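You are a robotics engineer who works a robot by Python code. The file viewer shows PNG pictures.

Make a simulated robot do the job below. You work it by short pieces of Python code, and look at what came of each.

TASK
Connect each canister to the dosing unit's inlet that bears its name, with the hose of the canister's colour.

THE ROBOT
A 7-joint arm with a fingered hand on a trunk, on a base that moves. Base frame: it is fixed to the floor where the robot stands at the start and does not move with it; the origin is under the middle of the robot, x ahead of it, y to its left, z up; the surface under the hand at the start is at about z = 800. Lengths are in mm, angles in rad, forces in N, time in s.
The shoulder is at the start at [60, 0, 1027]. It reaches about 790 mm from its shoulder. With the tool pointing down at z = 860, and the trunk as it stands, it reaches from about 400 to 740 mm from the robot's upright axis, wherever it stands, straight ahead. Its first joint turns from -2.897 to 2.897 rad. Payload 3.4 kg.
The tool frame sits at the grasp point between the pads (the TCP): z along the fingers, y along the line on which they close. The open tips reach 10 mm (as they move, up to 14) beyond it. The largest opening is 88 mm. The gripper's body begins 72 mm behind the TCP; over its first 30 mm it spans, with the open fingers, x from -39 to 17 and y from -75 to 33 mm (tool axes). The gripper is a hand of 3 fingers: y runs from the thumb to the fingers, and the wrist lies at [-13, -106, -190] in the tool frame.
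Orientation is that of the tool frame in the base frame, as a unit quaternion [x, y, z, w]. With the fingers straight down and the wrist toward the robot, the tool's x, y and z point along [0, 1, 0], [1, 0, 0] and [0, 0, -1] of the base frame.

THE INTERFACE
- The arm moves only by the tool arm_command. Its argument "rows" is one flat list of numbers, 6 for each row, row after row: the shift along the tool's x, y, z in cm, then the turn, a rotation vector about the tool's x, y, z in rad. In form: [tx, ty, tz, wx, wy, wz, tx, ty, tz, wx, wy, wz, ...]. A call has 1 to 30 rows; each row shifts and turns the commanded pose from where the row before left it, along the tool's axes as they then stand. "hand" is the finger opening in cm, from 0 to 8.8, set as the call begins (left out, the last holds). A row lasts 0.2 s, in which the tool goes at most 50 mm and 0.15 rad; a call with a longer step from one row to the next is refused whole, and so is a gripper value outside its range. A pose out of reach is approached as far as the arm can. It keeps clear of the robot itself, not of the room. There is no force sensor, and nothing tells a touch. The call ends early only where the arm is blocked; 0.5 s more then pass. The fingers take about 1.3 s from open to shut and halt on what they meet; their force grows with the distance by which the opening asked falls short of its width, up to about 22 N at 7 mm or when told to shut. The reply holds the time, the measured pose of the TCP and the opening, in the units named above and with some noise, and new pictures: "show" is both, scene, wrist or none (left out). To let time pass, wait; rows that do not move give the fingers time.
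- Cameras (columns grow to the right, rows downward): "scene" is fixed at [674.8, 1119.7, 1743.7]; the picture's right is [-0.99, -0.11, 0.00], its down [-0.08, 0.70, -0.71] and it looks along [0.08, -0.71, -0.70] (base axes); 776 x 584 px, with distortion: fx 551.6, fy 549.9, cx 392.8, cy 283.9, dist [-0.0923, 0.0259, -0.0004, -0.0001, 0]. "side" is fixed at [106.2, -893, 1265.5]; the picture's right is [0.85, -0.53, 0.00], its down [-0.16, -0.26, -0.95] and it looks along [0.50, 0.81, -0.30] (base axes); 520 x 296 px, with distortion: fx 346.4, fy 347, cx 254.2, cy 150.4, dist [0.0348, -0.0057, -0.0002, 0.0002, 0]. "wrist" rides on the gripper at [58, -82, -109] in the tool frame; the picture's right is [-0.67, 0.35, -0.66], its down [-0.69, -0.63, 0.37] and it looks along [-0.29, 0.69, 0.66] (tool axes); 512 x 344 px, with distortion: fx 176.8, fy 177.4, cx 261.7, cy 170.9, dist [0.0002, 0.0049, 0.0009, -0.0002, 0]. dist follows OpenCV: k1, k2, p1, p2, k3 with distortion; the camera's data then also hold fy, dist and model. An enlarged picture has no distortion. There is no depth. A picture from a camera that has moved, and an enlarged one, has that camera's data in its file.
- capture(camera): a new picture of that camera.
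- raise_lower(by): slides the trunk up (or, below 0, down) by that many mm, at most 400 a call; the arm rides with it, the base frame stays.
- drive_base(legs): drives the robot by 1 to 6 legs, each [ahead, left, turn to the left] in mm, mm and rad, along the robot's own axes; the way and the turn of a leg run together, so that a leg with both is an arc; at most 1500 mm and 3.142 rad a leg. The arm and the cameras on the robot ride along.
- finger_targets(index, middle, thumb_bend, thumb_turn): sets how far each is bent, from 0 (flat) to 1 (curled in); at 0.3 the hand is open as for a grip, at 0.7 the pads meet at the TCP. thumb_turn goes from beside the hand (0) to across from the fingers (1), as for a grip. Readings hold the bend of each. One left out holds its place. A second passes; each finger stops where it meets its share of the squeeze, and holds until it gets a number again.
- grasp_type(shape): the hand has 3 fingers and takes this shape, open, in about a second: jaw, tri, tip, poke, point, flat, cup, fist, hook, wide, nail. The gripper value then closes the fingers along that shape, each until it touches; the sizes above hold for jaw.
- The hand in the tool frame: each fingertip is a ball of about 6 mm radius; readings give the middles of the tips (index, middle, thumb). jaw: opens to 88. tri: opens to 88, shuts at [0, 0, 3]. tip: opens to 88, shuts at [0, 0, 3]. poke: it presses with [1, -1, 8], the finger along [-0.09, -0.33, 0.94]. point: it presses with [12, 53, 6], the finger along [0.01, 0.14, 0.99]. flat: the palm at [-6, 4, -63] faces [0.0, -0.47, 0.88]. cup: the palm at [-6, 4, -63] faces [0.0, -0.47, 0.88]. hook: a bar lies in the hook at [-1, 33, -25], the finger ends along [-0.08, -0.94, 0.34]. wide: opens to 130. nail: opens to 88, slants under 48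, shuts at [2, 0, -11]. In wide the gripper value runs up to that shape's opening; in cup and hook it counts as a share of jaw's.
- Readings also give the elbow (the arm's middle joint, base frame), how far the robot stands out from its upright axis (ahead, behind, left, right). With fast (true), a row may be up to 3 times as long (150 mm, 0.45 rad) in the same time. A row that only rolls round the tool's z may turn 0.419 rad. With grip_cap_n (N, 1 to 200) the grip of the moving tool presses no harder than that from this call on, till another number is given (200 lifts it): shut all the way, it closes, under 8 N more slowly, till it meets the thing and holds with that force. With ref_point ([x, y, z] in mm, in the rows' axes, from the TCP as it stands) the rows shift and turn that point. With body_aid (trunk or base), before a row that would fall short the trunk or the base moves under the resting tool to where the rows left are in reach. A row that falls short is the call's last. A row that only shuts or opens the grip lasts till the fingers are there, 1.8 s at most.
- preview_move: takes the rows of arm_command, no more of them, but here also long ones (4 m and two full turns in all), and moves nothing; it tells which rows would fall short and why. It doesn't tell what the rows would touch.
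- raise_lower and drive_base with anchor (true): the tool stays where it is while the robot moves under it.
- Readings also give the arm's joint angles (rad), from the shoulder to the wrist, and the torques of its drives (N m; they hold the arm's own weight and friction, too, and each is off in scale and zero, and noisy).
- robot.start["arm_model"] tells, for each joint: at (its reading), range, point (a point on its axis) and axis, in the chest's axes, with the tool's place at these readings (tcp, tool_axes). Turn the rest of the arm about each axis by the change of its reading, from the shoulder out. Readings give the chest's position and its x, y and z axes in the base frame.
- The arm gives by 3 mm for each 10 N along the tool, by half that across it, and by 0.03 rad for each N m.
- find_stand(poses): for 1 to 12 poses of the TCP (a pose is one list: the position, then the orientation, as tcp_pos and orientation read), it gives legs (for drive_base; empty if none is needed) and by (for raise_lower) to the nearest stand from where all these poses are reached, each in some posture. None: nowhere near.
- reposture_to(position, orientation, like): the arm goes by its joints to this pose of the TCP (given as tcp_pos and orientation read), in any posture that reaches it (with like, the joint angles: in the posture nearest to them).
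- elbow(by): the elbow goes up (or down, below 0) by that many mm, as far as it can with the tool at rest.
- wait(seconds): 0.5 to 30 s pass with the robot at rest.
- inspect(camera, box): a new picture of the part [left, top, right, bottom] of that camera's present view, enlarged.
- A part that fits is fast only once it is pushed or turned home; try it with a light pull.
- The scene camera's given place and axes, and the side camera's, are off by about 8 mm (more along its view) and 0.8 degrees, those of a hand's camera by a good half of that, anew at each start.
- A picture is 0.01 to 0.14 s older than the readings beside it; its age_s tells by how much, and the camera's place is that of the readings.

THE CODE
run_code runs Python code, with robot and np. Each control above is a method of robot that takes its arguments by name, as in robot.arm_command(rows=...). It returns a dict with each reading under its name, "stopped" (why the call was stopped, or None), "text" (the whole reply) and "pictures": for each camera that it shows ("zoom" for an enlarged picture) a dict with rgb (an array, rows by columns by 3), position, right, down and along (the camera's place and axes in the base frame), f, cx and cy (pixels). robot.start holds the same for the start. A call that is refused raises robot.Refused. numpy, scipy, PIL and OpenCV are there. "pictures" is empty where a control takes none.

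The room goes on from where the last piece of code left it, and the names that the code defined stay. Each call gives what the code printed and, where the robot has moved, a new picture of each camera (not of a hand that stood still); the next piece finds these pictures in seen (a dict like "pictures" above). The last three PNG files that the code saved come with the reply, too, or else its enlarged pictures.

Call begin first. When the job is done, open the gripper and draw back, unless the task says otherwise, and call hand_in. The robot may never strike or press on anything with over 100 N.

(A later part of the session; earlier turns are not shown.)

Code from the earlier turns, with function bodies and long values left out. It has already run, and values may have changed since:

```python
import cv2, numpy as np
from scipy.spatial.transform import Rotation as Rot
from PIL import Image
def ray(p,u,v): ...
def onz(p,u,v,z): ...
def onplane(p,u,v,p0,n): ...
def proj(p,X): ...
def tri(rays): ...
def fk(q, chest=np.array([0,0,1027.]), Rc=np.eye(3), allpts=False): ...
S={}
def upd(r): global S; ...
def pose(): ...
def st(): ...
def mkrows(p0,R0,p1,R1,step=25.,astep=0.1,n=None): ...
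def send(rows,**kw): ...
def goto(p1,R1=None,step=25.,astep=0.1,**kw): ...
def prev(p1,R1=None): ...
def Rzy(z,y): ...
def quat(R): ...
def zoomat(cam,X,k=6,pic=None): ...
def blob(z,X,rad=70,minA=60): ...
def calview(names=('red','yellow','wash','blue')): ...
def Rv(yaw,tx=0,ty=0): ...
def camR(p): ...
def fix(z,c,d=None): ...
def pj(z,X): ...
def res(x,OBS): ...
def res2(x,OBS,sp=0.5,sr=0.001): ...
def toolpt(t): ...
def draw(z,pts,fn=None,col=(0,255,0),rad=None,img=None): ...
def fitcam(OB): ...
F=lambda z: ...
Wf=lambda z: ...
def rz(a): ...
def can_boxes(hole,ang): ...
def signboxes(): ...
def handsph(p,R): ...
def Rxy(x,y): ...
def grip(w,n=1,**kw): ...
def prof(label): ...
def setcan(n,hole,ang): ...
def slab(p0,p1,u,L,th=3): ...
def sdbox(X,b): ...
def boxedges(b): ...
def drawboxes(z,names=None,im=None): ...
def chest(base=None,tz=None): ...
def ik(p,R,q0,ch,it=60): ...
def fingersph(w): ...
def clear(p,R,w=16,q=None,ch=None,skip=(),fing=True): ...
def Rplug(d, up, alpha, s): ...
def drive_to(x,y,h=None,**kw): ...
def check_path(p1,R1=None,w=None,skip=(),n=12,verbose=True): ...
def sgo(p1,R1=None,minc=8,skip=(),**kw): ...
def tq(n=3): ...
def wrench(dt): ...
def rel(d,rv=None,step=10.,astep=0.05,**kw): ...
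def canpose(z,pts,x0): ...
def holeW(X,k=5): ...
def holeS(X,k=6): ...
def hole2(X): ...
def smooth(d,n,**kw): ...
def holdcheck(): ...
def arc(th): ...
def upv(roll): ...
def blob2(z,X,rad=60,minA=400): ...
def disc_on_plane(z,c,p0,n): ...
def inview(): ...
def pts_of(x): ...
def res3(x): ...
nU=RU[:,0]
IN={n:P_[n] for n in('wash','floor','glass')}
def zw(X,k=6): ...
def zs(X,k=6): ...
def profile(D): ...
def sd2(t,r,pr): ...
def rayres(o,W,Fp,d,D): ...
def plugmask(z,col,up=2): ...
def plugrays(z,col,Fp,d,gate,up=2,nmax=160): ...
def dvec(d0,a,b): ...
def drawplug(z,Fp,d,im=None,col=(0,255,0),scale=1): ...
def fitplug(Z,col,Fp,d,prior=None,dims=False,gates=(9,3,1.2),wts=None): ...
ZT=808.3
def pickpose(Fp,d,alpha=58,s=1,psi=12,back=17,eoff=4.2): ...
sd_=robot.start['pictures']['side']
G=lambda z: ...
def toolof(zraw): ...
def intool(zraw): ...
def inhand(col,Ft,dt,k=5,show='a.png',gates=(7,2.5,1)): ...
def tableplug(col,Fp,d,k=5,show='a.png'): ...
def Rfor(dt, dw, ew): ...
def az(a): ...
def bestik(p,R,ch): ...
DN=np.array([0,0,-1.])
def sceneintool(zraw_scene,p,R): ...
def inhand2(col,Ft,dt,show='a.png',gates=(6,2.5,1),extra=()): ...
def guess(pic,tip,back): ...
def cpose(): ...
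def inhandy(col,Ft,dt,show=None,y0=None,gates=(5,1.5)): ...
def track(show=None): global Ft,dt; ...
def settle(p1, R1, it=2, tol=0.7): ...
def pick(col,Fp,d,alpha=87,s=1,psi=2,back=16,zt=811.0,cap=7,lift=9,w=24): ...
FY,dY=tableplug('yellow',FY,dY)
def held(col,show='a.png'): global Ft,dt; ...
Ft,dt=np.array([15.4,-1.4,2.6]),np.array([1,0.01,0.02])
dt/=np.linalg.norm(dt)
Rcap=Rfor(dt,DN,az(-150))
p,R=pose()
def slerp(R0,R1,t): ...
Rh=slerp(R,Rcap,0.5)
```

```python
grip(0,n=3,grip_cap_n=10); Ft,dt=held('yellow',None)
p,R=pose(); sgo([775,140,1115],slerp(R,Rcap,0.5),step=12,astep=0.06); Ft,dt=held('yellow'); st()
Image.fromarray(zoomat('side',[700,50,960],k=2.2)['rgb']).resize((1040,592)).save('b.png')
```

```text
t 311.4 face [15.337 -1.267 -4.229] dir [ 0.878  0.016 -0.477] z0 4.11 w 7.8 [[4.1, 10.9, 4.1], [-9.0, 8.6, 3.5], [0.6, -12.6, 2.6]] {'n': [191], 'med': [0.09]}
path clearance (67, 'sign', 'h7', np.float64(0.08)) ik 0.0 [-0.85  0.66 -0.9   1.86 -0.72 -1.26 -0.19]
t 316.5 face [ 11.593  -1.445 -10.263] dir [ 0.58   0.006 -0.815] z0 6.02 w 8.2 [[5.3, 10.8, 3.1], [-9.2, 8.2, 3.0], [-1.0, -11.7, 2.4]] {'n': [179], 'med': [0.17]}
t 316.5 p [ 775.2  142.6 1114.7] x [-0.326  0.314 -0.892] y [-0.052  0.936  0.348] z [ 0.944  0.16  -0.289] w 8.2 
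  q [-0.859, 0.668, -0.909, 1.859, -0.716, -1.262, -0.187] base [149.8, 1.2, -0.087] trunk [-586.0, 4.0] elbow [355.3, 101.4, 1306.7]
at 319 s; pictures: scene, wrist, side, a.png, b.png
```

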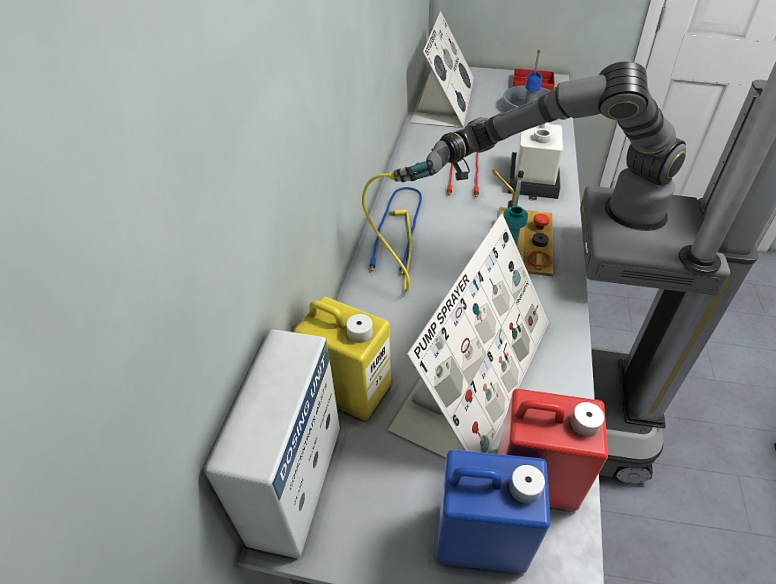

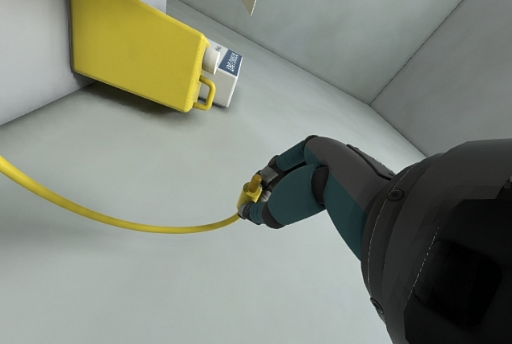

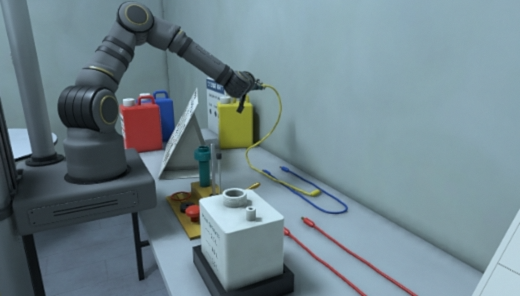

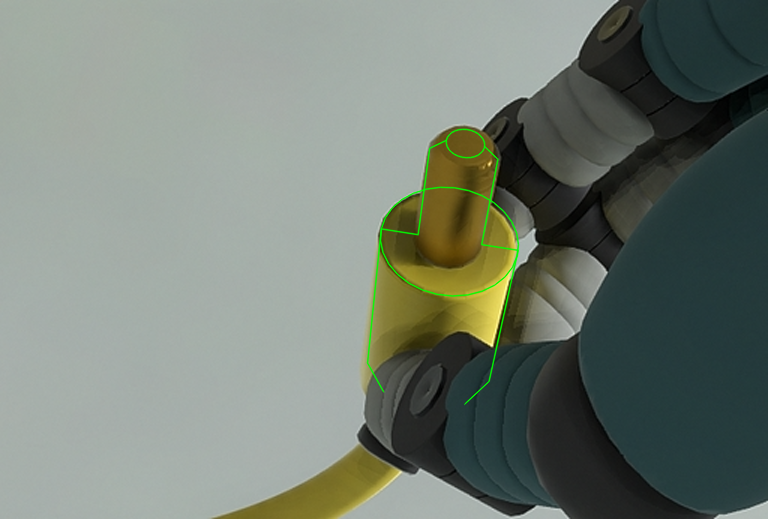

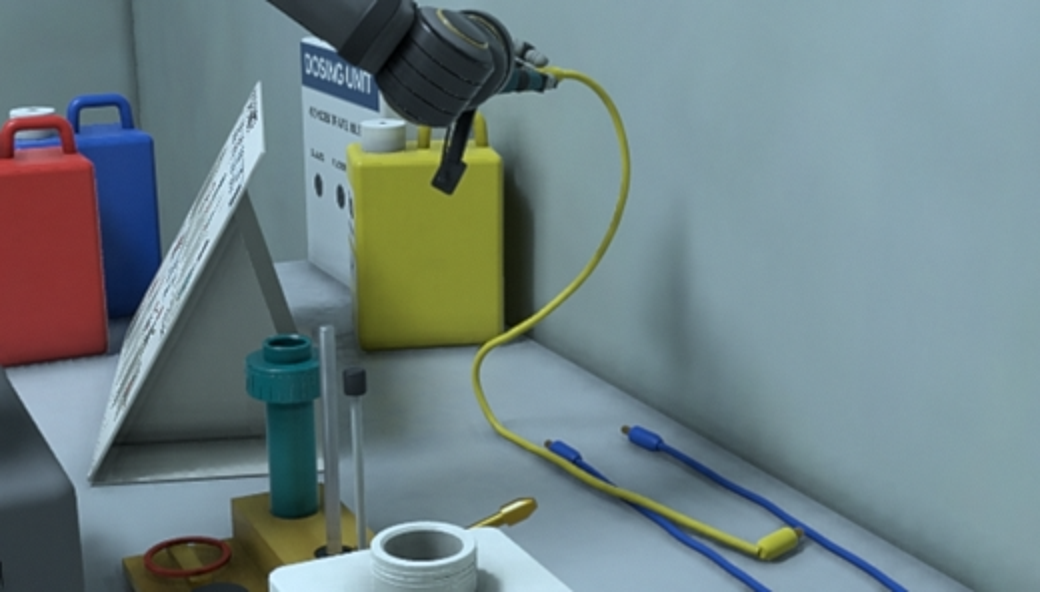

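```python
Rback=Rplug([0.087,0.996,0],[0,0,1],100,1)
p,R=pose()
sgo([745,130,1080],slerp(R,Rback,0.5),step=14,astep=0.09); print(S['width'])
sgo([715,130,960],Rback,step=14,astep=0.09); Ft,dt=inhandy('yellow',Ft,dt,show='a.png',y0=-1.5,gates=(9,4,1.5)); st()
```

```text
path clearance (25, 'sign', 'h7', np.float64(1.0)) ik 0.0 [-1.23  0.42 -0.96  1.99 -0.24 -0.32 -0.04]
8.2
path clearance (11, 'sign', 'h7', np.float64(0.5)) ik 0.0 [-1.13  0.76 -0.87  1.67  0.25  0.41  0.31]
t 326.8 face [  8.95   -1.416 -10.985] dir [ 0.428  0.004 -0.904] z0 7.89 w 8.2 [[4.9, 11.2, 4.5], [-8.8, 7.2, 1.5], [-0.6, -10.3, 3.2]] {'n': [171], 'med': [0.13]}
t 326.8 p [715.9 131.2 960.7] x [ 0.081  0.982 -0.168] y [ 0.997 -0.082  0.003] z [-0.011 -0.167 -0.986] w 8.2 
  q [-1.11, 0.749, -0.848, 1.67, 0.223, 0.401, 0.318] base [149.8, 1.2, -0.087] trunk [-586.0, 4.0] elbow [333.6, 147.1, 1285.9]
at 327 s; pictures: scene, wrist, side, a.png
```

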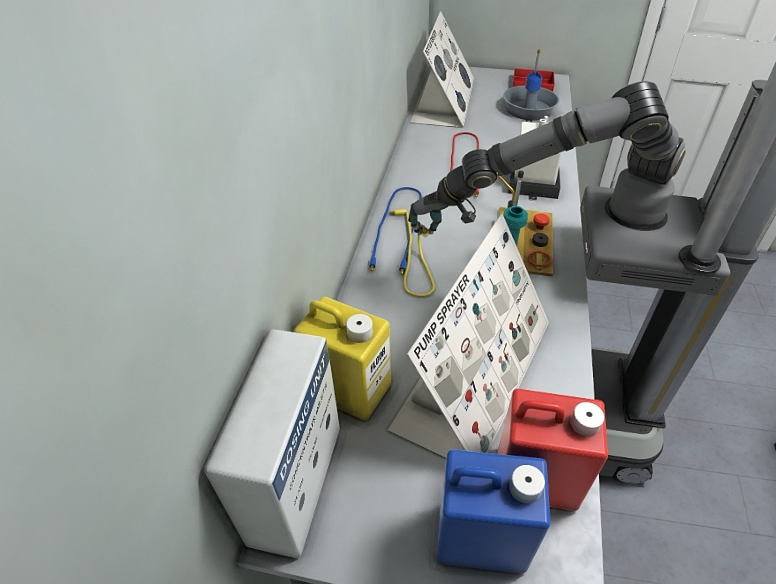

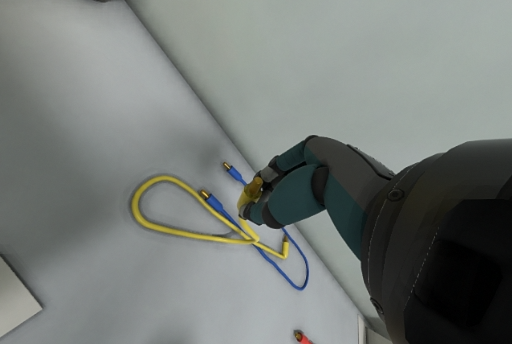

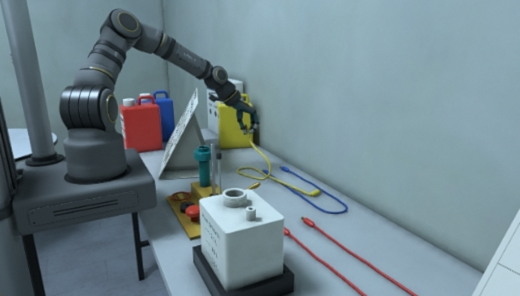

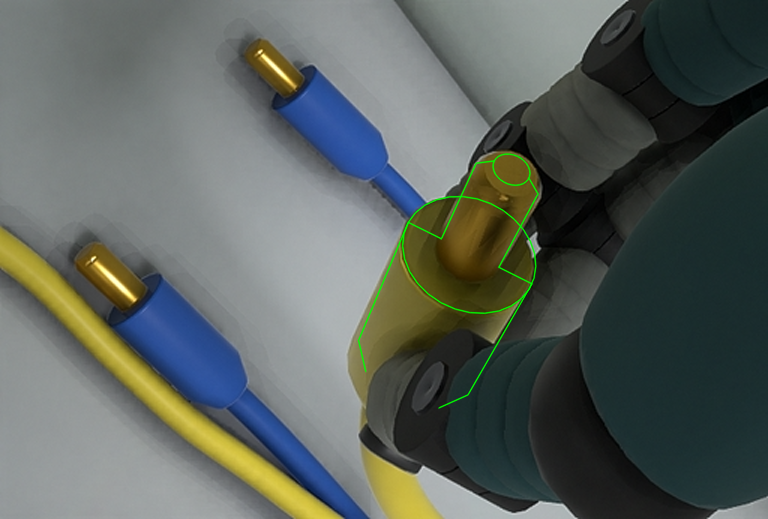

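```python
wq=Wf(robot.capture(camera='wrist')['pictures']['wrist'])
XB=onz(wq,286,248,ZT); print(XB, 'apex',onz(wq,135,205,804))
a=zw(XB,k=6); b=zs(XB+[-30,120,0],k=4.5)
Image.fromarray(cv2.resize(a['rgb'],None,fx=1.5,fy=1.5)).save('a.png'); Image.fromarray(b['rgb']).save('b.png')
Image.fromarray(zoomat('side',[750,30,850],k=3.5)['rgb']).resize((1040,592)).save('c.png')
```

```text
[ 804.518 -138.058  808.3  ] apex [699.796 178.161 804.   ]
at 327 s; pictures: a.png, b.png, c.png
```

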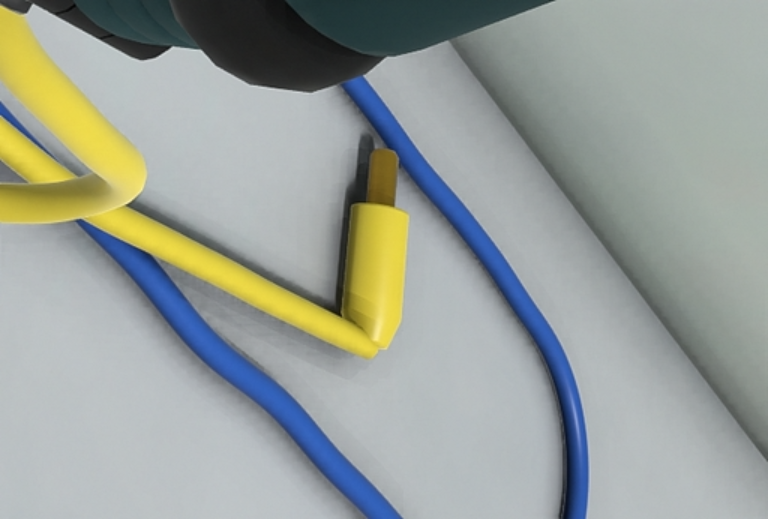

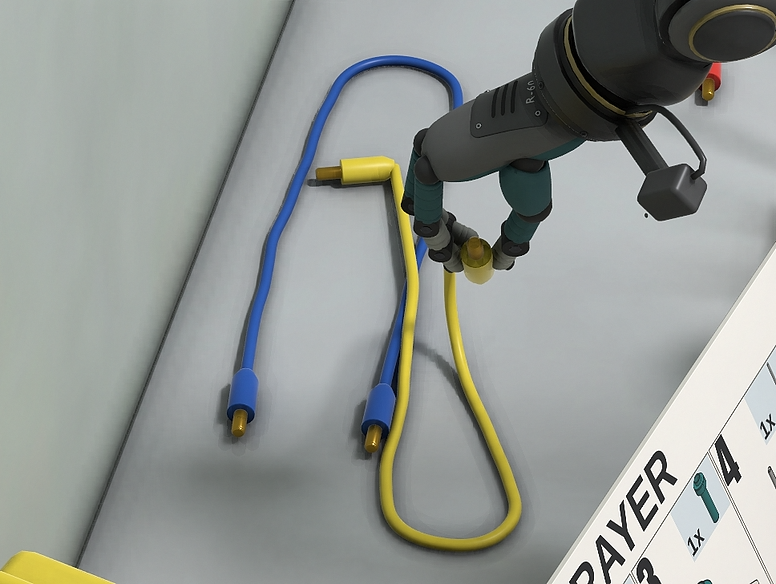

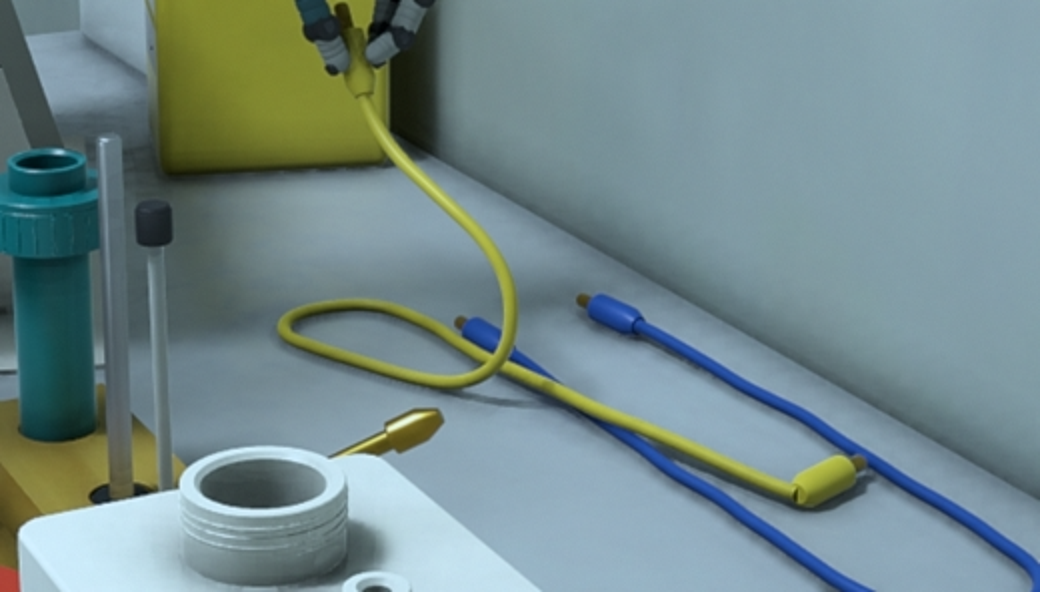

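```python
R2=Rplug([0.087,0.996,0],[0,0,1],72,1)
sgo([712,40,930],slerp(pose()[1],R2,0.5),step=14,astep=0.07)
sgo([700,-60,870],R2,step=12,astep=0.07); print(S['width'])
sgo([697,-95,840],R2,step=8); print(S['width']); st()
Image.fromarray(zs([720,-40,820],k=4.5)['rgb']).save('b.png')
Image.fromarray(zoomat('side',[720,-40,850],k=3.5)['rgb']).resize((1040,592)).save('c.png')
```

```text
path clearance (28, 'sign', 'h7', np.float64(0.08)) ik 0.0 [-0.31  0.52 -0.18  1.87  0.39  0.11 -0.17]
path clearance (53, 'rods', 'h5', np.float64(1.0)) ik 0.0 [ 0.78  0.86  0.67  1.84  0.24  0.04 -0.57]
8.2
path clearance (28, 'table', 'f1', np.float64(1.0)) ik 0.0001 [ 0.87  0.99  0.68  1.77  0.16  0.05 -0.63]
9.4
t 333.2 p [698.5 -96.3 842.2] x [0.082 0.947 0.311] y [ 0.996 -0.088  0.003] z [ 0.03   0.309 -0.951] w 9.4 
  q [0.867, 0.99, 0.684, 1.759, 0.154, 0.061, -0.621] base [149.8, 1.2, -0.087] trunk [-586.0, 4.0] elbow [359.2, -181.9, 1233.8]
at 334 s; pictures: scene, wrist, side, b.png, c.png
```

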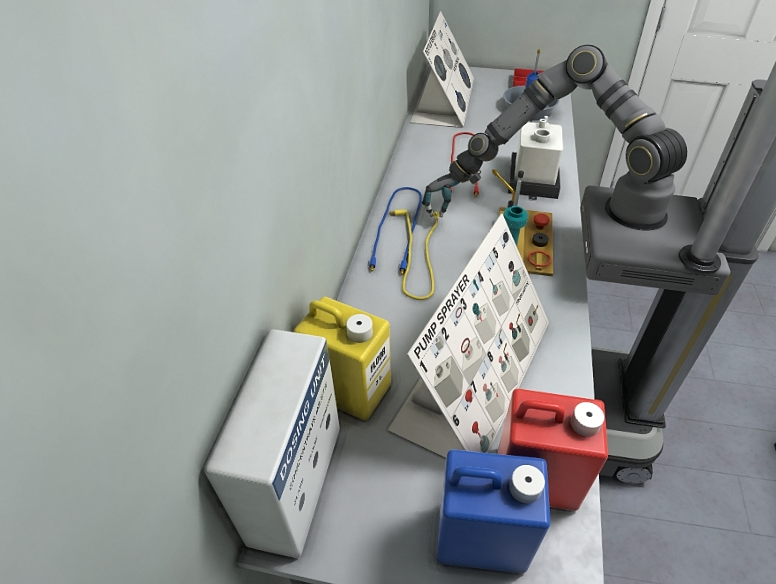

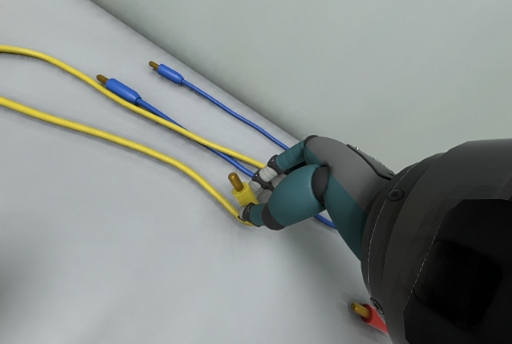

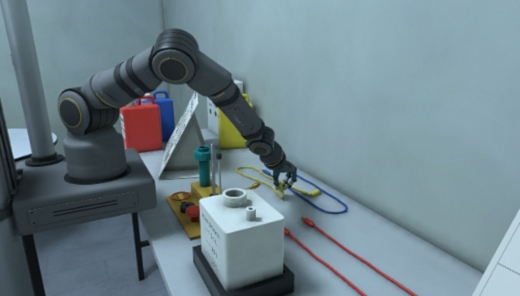

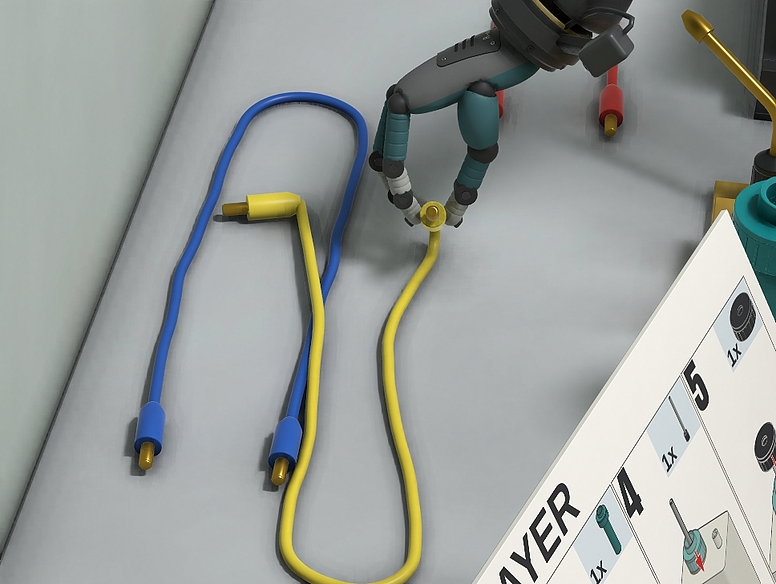

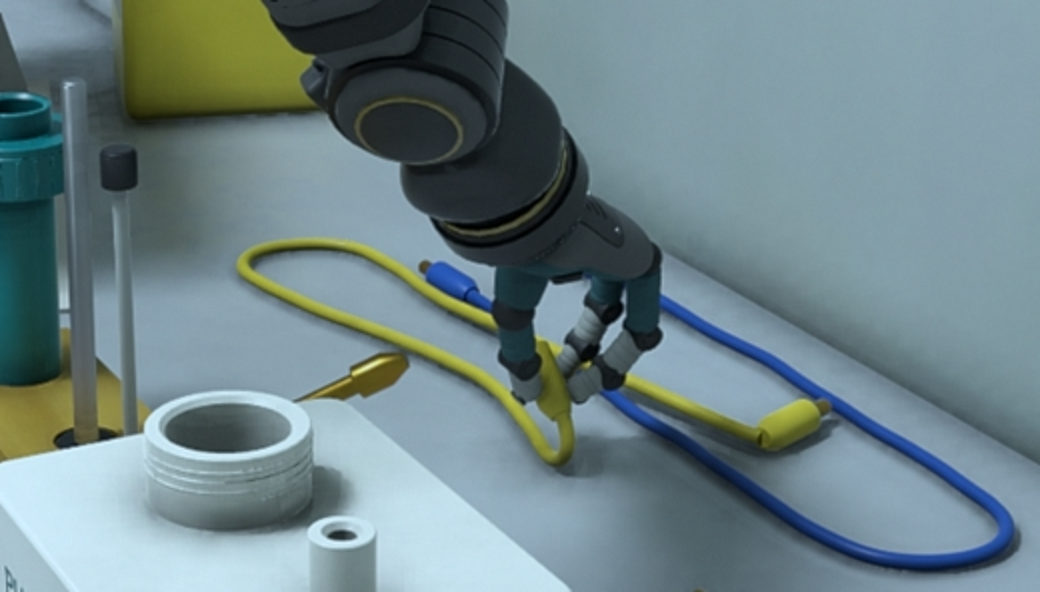

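```python
grip(40); upd(robot.wait(seconds=1)); sgo(pose()[0]+[0,10,70],step=14)
Image.fromarray(zs([720,-40,820],k=4.5)['rgb']).save('b.png')
Image.fromarray(zoomat('side',[720,-40,850],k=3.5)['rgb']).resize((1040,592)).save('c.png')
```

```text
path clearance (33, 'table', 'f1', np.float64(0.08)) ik 0.0002 [ 0.86  0.77  0.71  1.83  0.22  0.16 -0.54]
at 339 s; pictures: scene, wrist, side, b.png, c.png
```

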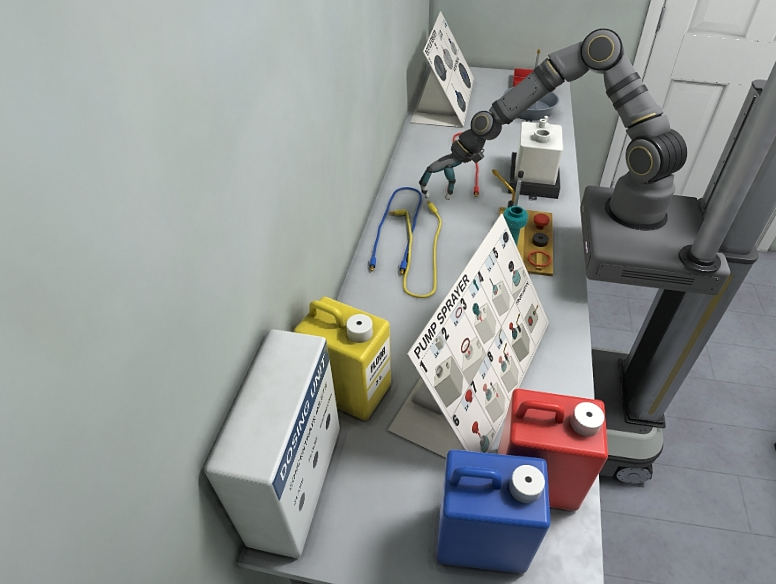

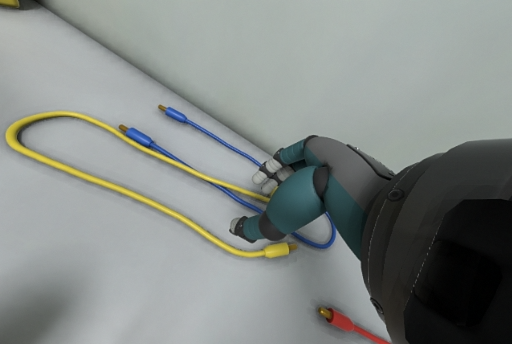

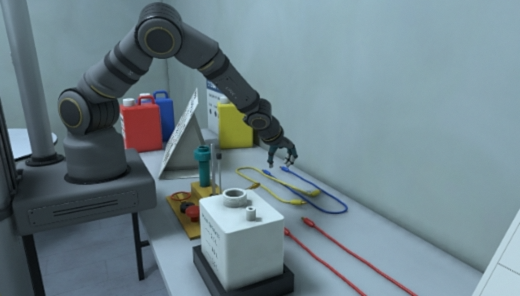

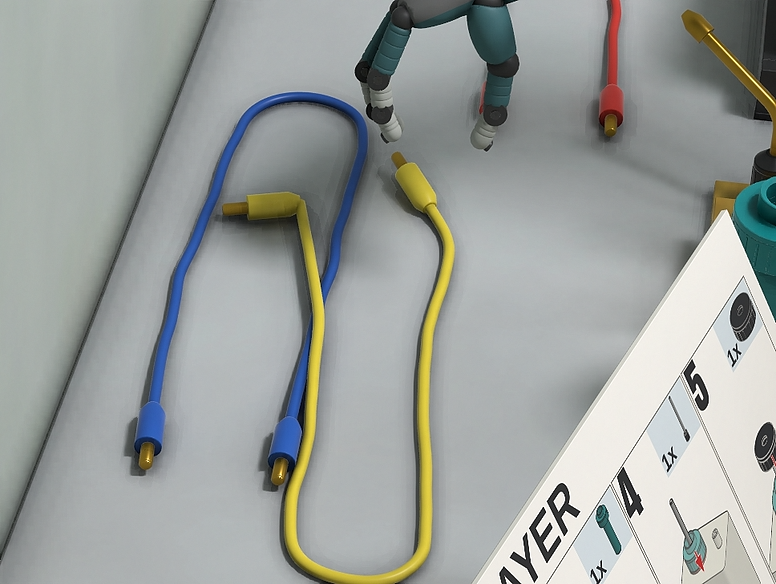

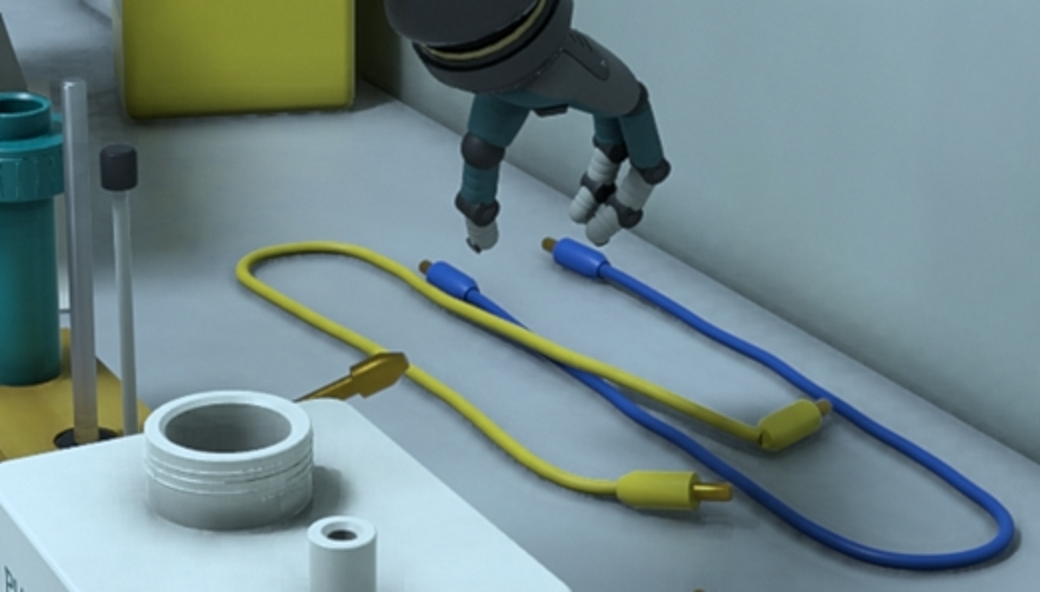

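```python
wq=Wf(robot.capture(camera='wrist')['pictures']['wrist'])
F0,d0=guess(wq,(297,247),(265,253)); print(F0,d0)
FY,dY=tableplug('yellow',F0,d0)
HS=[((-8,25,-72),20),((-10,0,-88),25),((-12,-28,-104),30),((-13,-52,-124),37),((-13,-78,-154),38),((-13,-106,-190),46),((0,-35,-62),18),((62,-93,-119),24),((40,-78,-122),16),((52,-120,-150),16)]
ch=chest([180,515,-0.088])
for n in IN:
    for roll in (-10,5,20,35,50,65,80):
        out=[]
        for so in (0,30):
            R=Rplug(nU,upv(roll),74,-1); p=IN[n]-(18+so)*nU+3*upv(roll); q=bestik(p,R,ch); out.append(clear(p,R,w=10,q=q,ch=ch)[:2])
        print(n,roll,np.round(p+R@[-13,-106,-190]),out,None if q is None else np.round(q,1))
```

```text
[ 720.335 -179.797  808.3  ] [ 0.529 -0.848  0.   ]
plug [ 718.9   -175.847  808.301] [ 0.533 -0.846  0.   ] {'n': [150], 'med': [0.17]}
wash -10 [ 754.  490. 1077.] [[(-15, 'yellow_cap', 'h4'), (-12, 'yellow', 'h3')], [(-4, 'yellow', 'h3'), (1, 'yellow_cap', 'h4')]] [-0.1  1.  -0.1  1.2  1.1  1.  -2.3]
wash 5 [ 758.  537. 1107.] [[(2, 'unit', 'f4'), (17, 'yellow', 'h3')], [(-7, 'sign', 'h9'), (16, 'signback', 'h7')]] [-0.2  1.  -0.2  1.1  0.9  0.9 -2. ]
wash 20 [ 763.  592. 1123.] [[(2, 'unit', 'f4'), (4, 'sign', 'h7')], [(-21, 'sign', 'h7'), (24, 'signback', 'h7')]] [-0.2  1.   0.1  1.1  0.2  0.8 -1.6]
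wash 35 [ 768.  648. 1125.] [[(2, 'unit', 'f4'), (18, 'sign', 'h7')], [(7, 'sign', 'h7'), (32, 'unit', 'f4')]] [-0.3  1.1 -0.   0.9 -0.   1.  -1.4]
wash 50 [ 773.  703. 1112.] [[(2, 'unit', 'f4'), (49, 'sign', 'h7')], [(32, 'unit', 'f4'), (42, 'sign', 'h7')]] [-0.4  1.2  0.1  0.6  2.8 -1.2  1.9]
wash 65 [ 777.  752. 1085.] [[(2, 'unit', 'f4'), (73, 'yellow', 'f2')], [(32, 'unit', 'f4'), (57, 'blue', 'h7')]] None
wash 80 [ 781.  794. 1046.] [[(2, 'unit', 'f4'), (74, 'table', 'f7')], [(32, 'unit', 'f4'), (51, 'blue', 'h7')]] None
floor -10 [ 760.  564. 1077.] [[(-4, 'sign', 'fore0.8'), (2, 'unit', 'f4')], [(-9, 'sign', 'fore0.9'), (0, 'signback', 'h7')]] [-0.2  1.  -0.   1.1  1.1  0.9 -2.1]
floor 5 [ 765.  612. 1107.] [[(2, 'unit', 'f4'), (14, 'sign', 'h9')], [(1, 'sign', 'h9'), (25, 'signback', 'h7')]] [-0.4  1.  -0.2  1.   0.9  0.9 -1.9]
floor 20 [ 769.  666. 1123.] [[(2, 'unit', 'f4'), (50, 'sign', 'h9')], [(32, 'unit', 'f4'), (45, 'sign', 'h9')]] [-0.3  1.1  0.1  0.8  0.1  0.9 -1.4]
floor 35 [ 774.  723. 1125.] [[(2, 'unit', 'f4'), (87, 'blue', 'h7')], [(32, 'unit', 'f4'), (36, 'red_handle', 'upper')]] [-0.5  1.4 -0.4  0.3 -2.8 -1.2  1.8]
floor 50 [ 779.  777. 1112.] [[(2, 'unit', 'f4'), (89, 'blue', 'h7')], [(32, 'unit', 'f4'), (60, 'blue_handle', 'h7')]] None
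floor 65 [ 784.  827. 1085.] [[(2, 'unit', 'f4'), (85, 'table', 'f7')], [(32, 'unit', 'f4'), (60, 'blue', 'h7')]] None
floor 80 [ 787.  868. 1046.] [[(2, 'unit', 'f4'), (74, 'table', 'f7')], [(32, 'unit', 'f4'), (56, 'blue', 'h7')]] None
glass -10 [ 767.  639. 1077.] [[(2, 'unit', 'f4'), (9, 'sign', 'fore0.8')], [(20, 'sign', 'fore0.8'), (32, 'unit', 'f4')]] [-0.4  1.1 -0.1  0.9  1.1  0.8 -2. ]
glass 5 [ 771.  687. 1107.] [[(2, 'unit', 'f4'), (79, 'blue', 'h7')], [(32, 'unit', 'f4'), (50, 'blue', 'h7')]] [-0.4  1.2  0.1  0.7 -2.7 -0.8  1.6]
glass 20 [ 776.  741. 1123.] [[(2, 'unit', 'f4'), (86, 'blue', 'h7')], [(32, 'unit', 'f4'), (58, 'blue', 'h7')]] None
glass 35 [ 781.  797. 1125.] [[(2, 'unit', 'f4'), (90, 'blue_handle', 'h7')], [(32, 'unit', 'f4'), (61, 'blue_handle', 'h7')]] None
glass 50 [ 786.  852. 1112.] [[(2, 'unit', 'f4'), (93, 'blue', 'h7')], [(32, 'unit', 'f4'), (66, 'blue', 'h7')]] None
glass 65 [ 790.  902. 1085.] [[(2, 'unit', 'f4'), (85, 'table', 'f7')], [(32, 'unit', 'f4'), (70, 'blue', 'h7')]] None
glass 80 [ 794.  943. 1046.] [[(2, 'unit', 'f4'), (74, 'table', 'f7')], [(32, 'unit', 'f4'), (74, 'table', 'f7')]] None
at 339 s; pictures: a.png
```

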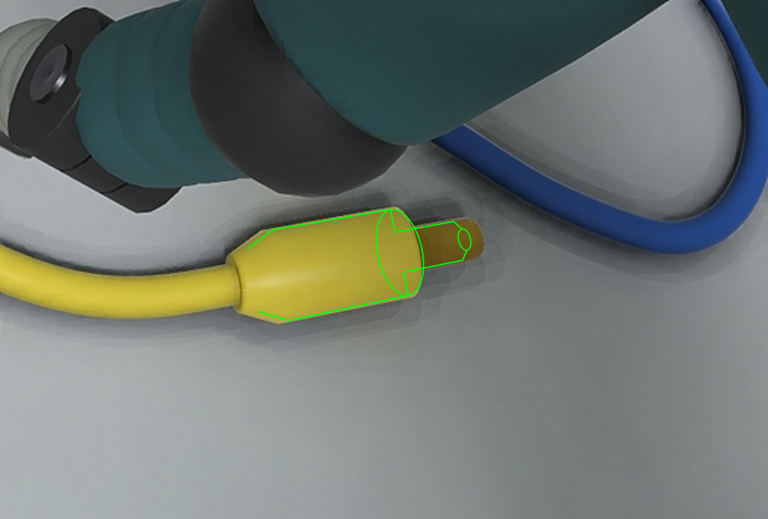

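```python
def zd(X,k=6): return G(zoomat('side',X,k=k,pic=G(sd_)))
Zs=[zw(FY-8*dY),zs(FY),zd(FY)]
F1,d1,i1=fitplug(Zs[:2],'yellow',FY+2*dY+[0,0,3],dY+[0,0,0.15],gates=(12,6,2.5,1)); print(F1,d1,i1,'rear',F1-30*d1)
Image.fromarray(np.hstack([drawplug(Zs[0],F1,d1,scale=1.5)[:516],drawplug(Zs[1],F1,d1,scale=3)[618:1134,864:1464]])).save('a.png'); Image.fromarray(drawplug(Zs[2],F1,d1,scale=2)).save('b.png')
FY,dY=F1,d1
for base in ([150,1,-0.087],[180,-60,-0.087]):
    ch=chest(base)
    for al in (87,58):
        pp,Rp=pickpose(FY*[1,1,0]+[0,0,811],dY,alpha=al,psi=0,eoff=0); q=bestik(pp,Rp,ch); print(base,al,pp+Rp@[-13,-106,-190],None if q is None else np.round(q,2),clear(pp,Rp,w=24,q=q,ch=ch,skip=('table',)))
```

```text
[ 715.983 -173.148  815.518] [ 0.501 -0.845  0.188] {'n': [207, 83], 'med': [0.05, 0.2]} rear [ 700.957 -147.805  809.865]
[150, 1, -0.087] 87 [ 786.8    -84.746 1000.059] None [(37, 'wall', 'h9'), (98, 'nozzle', 'f7'), (130, 'tray', 'f7')]
[150, 1, -0.087] 58 [741.522  -8.376 965.24 ] [-0.08  1.39  0.    0.82  2.39 -1.4  -0.03] [(43, 'rods', 'fore0.3'), (64, 'pump', 'fore0.3'), (83, 'nozzle', 'h0')]
[180, -60, -0.087] 87 [ 786.8    -84.746 1000.059] [-0.13  1.38 -0.21  0.73 -0.17  1.56  2.62] [(37, 'wall', 'h9'), (64, 'rods', 'fore0.1'), (97, 'pump', 'fore0.3')]
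[180, -60, -0.087] 58 [741.522  -8.376 965.24 ] [-0.17  1.26  0.05  1.08  2.39 -1.38  0.15] [(69, 'rods', 'fore0.3'), (83, 'nozzle', 'h0'), (83, 'wall', 'h7')]
at 339 s; pictures: a.png, b.png
```

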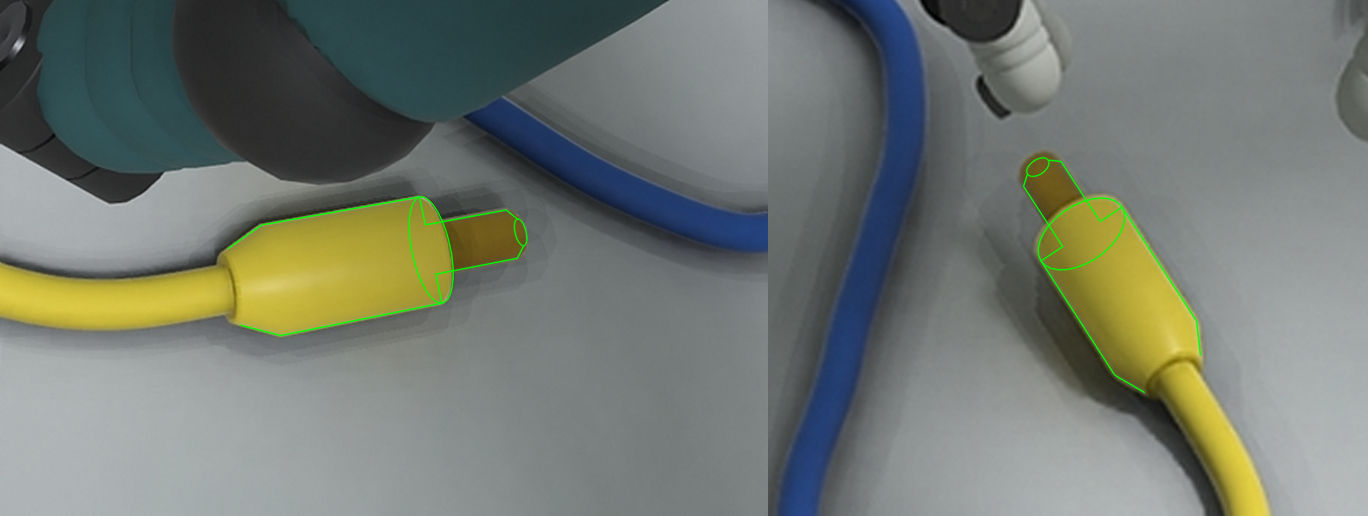

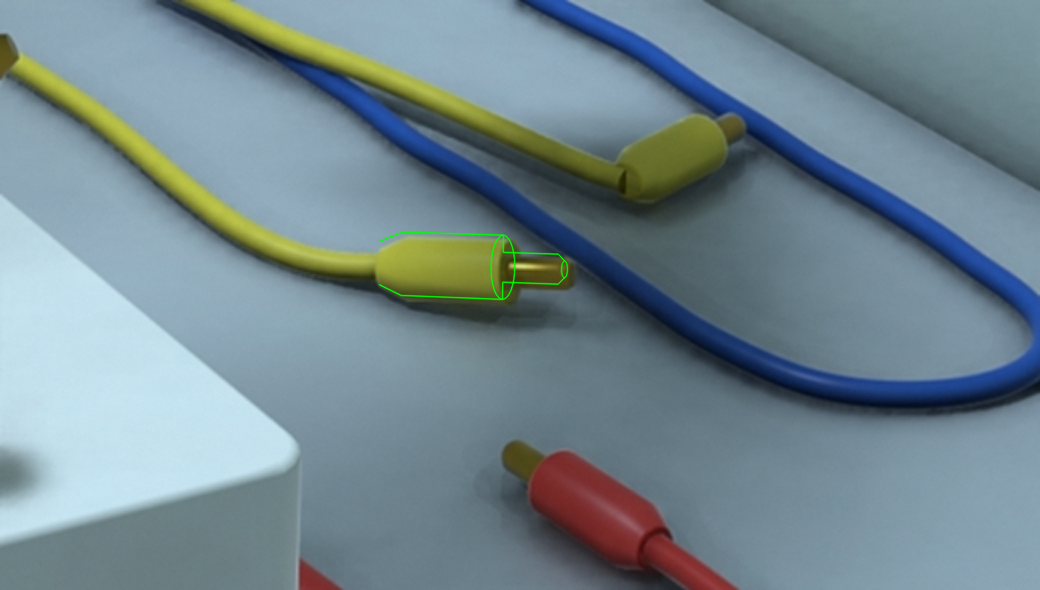

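```python
sgo([700,-60,1020],Rv(-20)); upd(robot.elbow(by=40))
drive_to(190,-30,-0.087); st()
wq=Wf(robot.capture(camera='wrist')['pictures']['wrist'])
sq=F(robot.capture(camera='scene')['pictures']['scene'])
F0,d0=np.array([816,-137,ZT]),np.array([1,-0.05,0.]); d0/=np.linalg.norm(d0)
Zs=[zw(F0-8*d0),zs(F0)]
Image.fromarray(np.hstack([drawplug(Zs[0],F0,d0,scale=1.5)[:516],drawplug(Zs[1],F0,d0,scale=3)[618:1134,864:1464]])).save('a.png')
FS,dS,i1=fitplug(Zs[1:],'yellow',F0,d0,gates=(14,8,3,1.2),prior=lambda F_,d_:[(F_[2]-ZT)*20,d_[2]*300]); print(FS,dS,i1)
Image.fromarray(np.hstack([drawplug(Zs[0],FS,dS,scale=1.5)[:516],drawplug(Zs[1],FS,dS,scale=3)[618:1134,864:1464]])).save('b.png')
for al in (87,82):
    pp,Rp=pickpose(FS*[1,1,0]+[0,0,811],dS,alpha=al,psi=3,eoff=0); q=bestik(pp,Rp,chest()); print(al,pp+Rp@[-13,-106,-190],None if q is None else np.round(q,2),clear(pp,Rp,w=24,q=q,skip=('table',)))
```

```text
path clearance (88, 'rods', 'h5', np.float64(0.08)) ik 0.0001 [-0.29  0.32 -0.32  1.85 -0.18  0.37  0.42]
base [187.7, -31.5, -0.083] tcp [742.0, -93.4, 1021.5]
t 342.0 p [ 742.   -93.4 1021.5] x [0.341 0.94  0.001] y [ 0.94  -0.341 -0.004] z [-0.004  0.002 -1.   ] w 40.0 
  q [-0.276, 0.319, -0.312, 1.838, -0.175, 0.38, 0.412] base [187.7, -31.5, -0.083] trunk [-586.0, 4.0] elbow [361.7, -23.5, 1349.3]
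[ 814.984 -134.305  808.3  ] [ 0.971  0.239 -0.   ] {'n': [109], 'med': [0.13]}
87 [748.537 -31.462 994.253] [-0.03  1.16  0.11  1.18 -1.09  0.88  2.08] [(43, 'wall', 'h7'), (96, 'rods', 'fore0.3'), (120, 'pump', 'fore0.5')]
82 [732.656 -35.52  991.539] [-0.04  1.11  0.07  1.29 -1.15  0.77  2.23] [(53, 'wall', 'h7'), (101, 'rods', 'fore0.3'), (118, 'pump', 'fore0.5')]
at 342 s; pictures: scene, wrist, side, a.png, b.png
```

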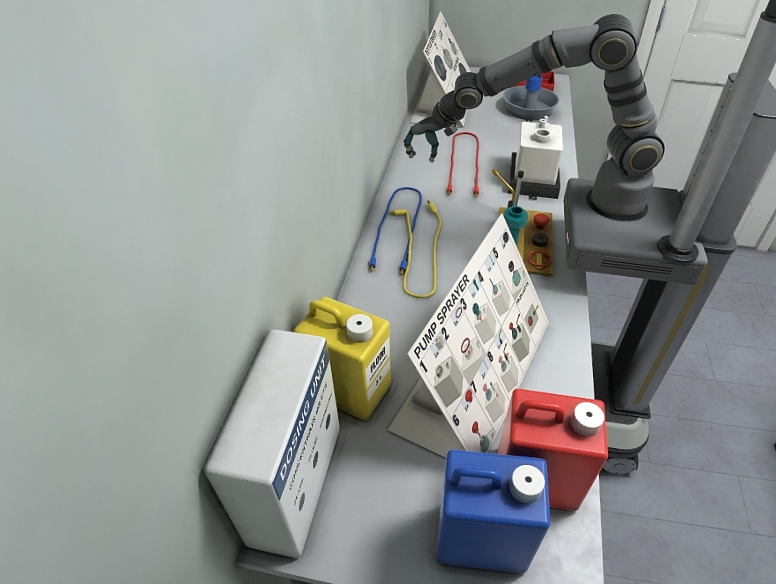

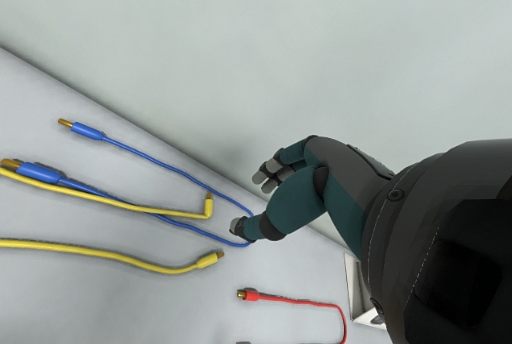

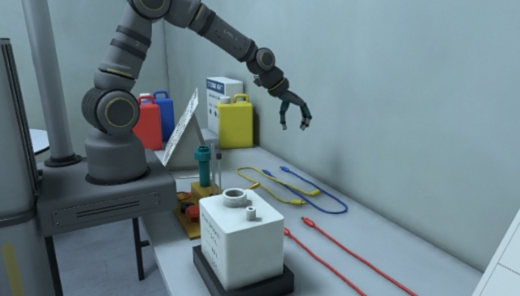

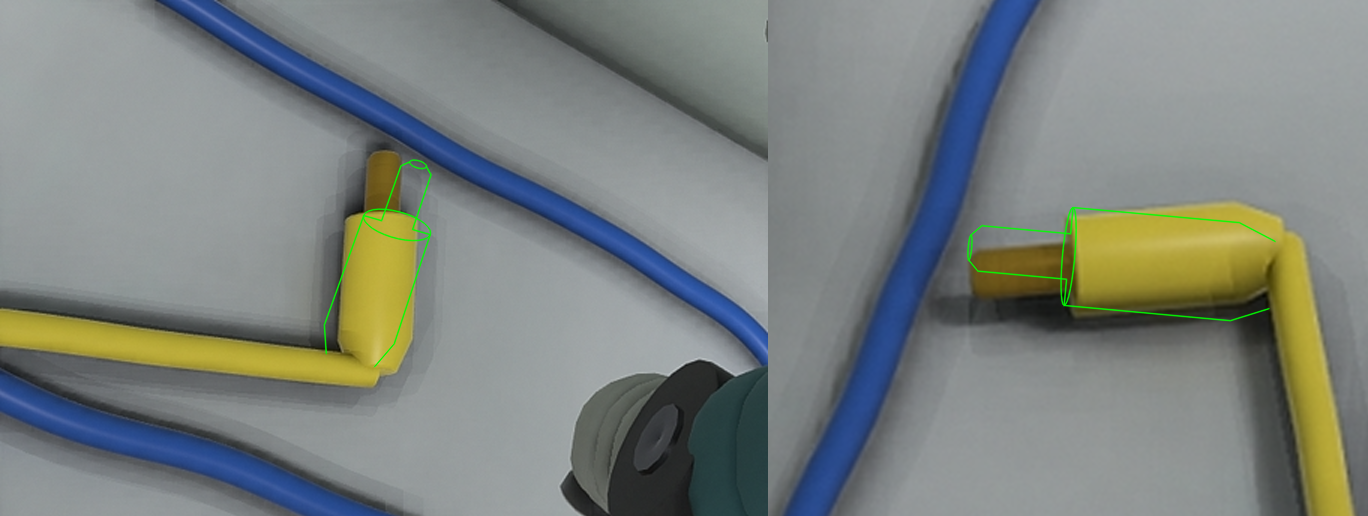

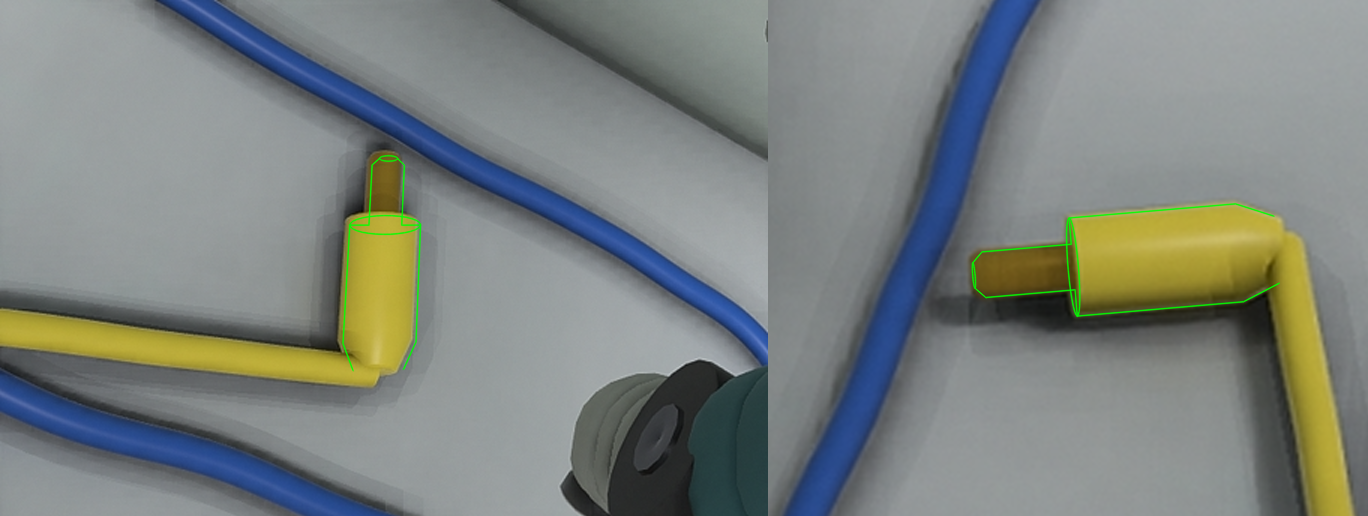

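```python
pp,Rp=pickpose(FS*[1,1,0]+[0,0,811],dS,alpha=87,psi=2,eoff=0,back=15)
sgo(pp+[-20,0,150],Rp); sgo(pp+[0,0,30],Rp); st()
FS,dS=tableplug('yellow',FS,dS)
Ft,dt=pick('yellow',FS,dS,back=15)
Ft,dt=inhandy('yellow',Ft,dt,show='a.png',y0=-1.5)
Image.fromarray(zs(pose()[0])['rgb']).save('b.png')
```

```text
path clearance (60, 'wall', 'h7', np.float64(1.0)) ik 0.0 [-0.56  0.87 -0.72  1.39 -0.17  0.81  1.47]
goto err [ 0.081  3.992 -1.1  ] 0.004498192588214647 clock: 344.8
tcp_pos: [780.5, -133.9, 959.9]
orientation: [0.992, 0.12, 0.03, 0.015]
width: 40.0
shape: jaw
bend: [0.52, 0.52, 0.52, 1.0]
fingertips: [[4.8, 25.5, 3.1], [-10.0, 25.5, 3.5], [-0.5, -27.1, 2.9]]
joint angles: [-0.572, 0.871, -0.726, 1.396, -0.164, 0.808, 1.477]
joint torques: [0.34, -7
path clearance (31, 'table', 'f2', np.float64(1.0)) ik 0.0008 [-0.48  1.2  -0.65  1.21 -0.11  0.7   1.58]
goto err [ 0.781 -4.908  0.   ] 0.004498192588214647 clock: 346.3
tcp_pos: [801.2, -142.8, 841.0]
orientation: [0.992, 0.12, 0.03, 0.015]
width: 40.0
shape: jaw
bend: [0.52, 0.52, 0.52, 1.0]
fingertips: [[4.8, 25.5, 3.1], [-10.0, 25.5, 3.5], [-0.5, -27.1, 2.9]]
joint angles: [-0.471, 1.199, -0.656, 1.218, -0.108, 0.688, 1.58]
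joint torques: [-0.13, -8
t 346.3 p [ 801.2 -142.8  841. ] x [0.969 0.239 0.056] y [ 0.237 -0.971  0.037] z [ 0.063 -0.023 -0.998] w 40.0 
  q [-0.471, 1.199, -0.656, 1.218, -0.108, 0.688, 1.58] base [187.6, -31.4, -0.083] trunk [-586.0, 4.0] elbow [488.8, 40.2, 1182.4]
plug [ 815.441 -132.106  808.3  ] [0.972 0.233 0.   ] {'n': [198], 'med': [0.09]}
plug [ 815.433 -133.128  808.301] [0.971 0.241 0.   ] {'n': [201], 'med': [0.1]}
at [ 0.636  0.821 -0.353]
closed [ 1.026  0.646 -0.517] 11.7 [[5.4, 10.3, 2.4], [-10.1, 10.9, 3.4], [-0.9, -13.8, 2.0]]
expected [13.713  0.176  2.933] [ 0.999 -0.009  0.053]
lifted 11.7 [[5.4, 10.3, 2.4], [-10.1, 10.9, 3.4], [-0.9, -13.8, 2.0]]
t 354.5 face [13.782 -1.666  4.053] dir [ 0.996 -0.01   0.094] z0 2.75 w 11.7 [[5.4, 10.3, 2.4], [-10.1, 10.9, 3.4], [-0.9, -13.8, 2.0]] {'n': [184], 'med': [0.15]}
at 355 s; pictures: scene, wrist, side, a.png, b.png
```

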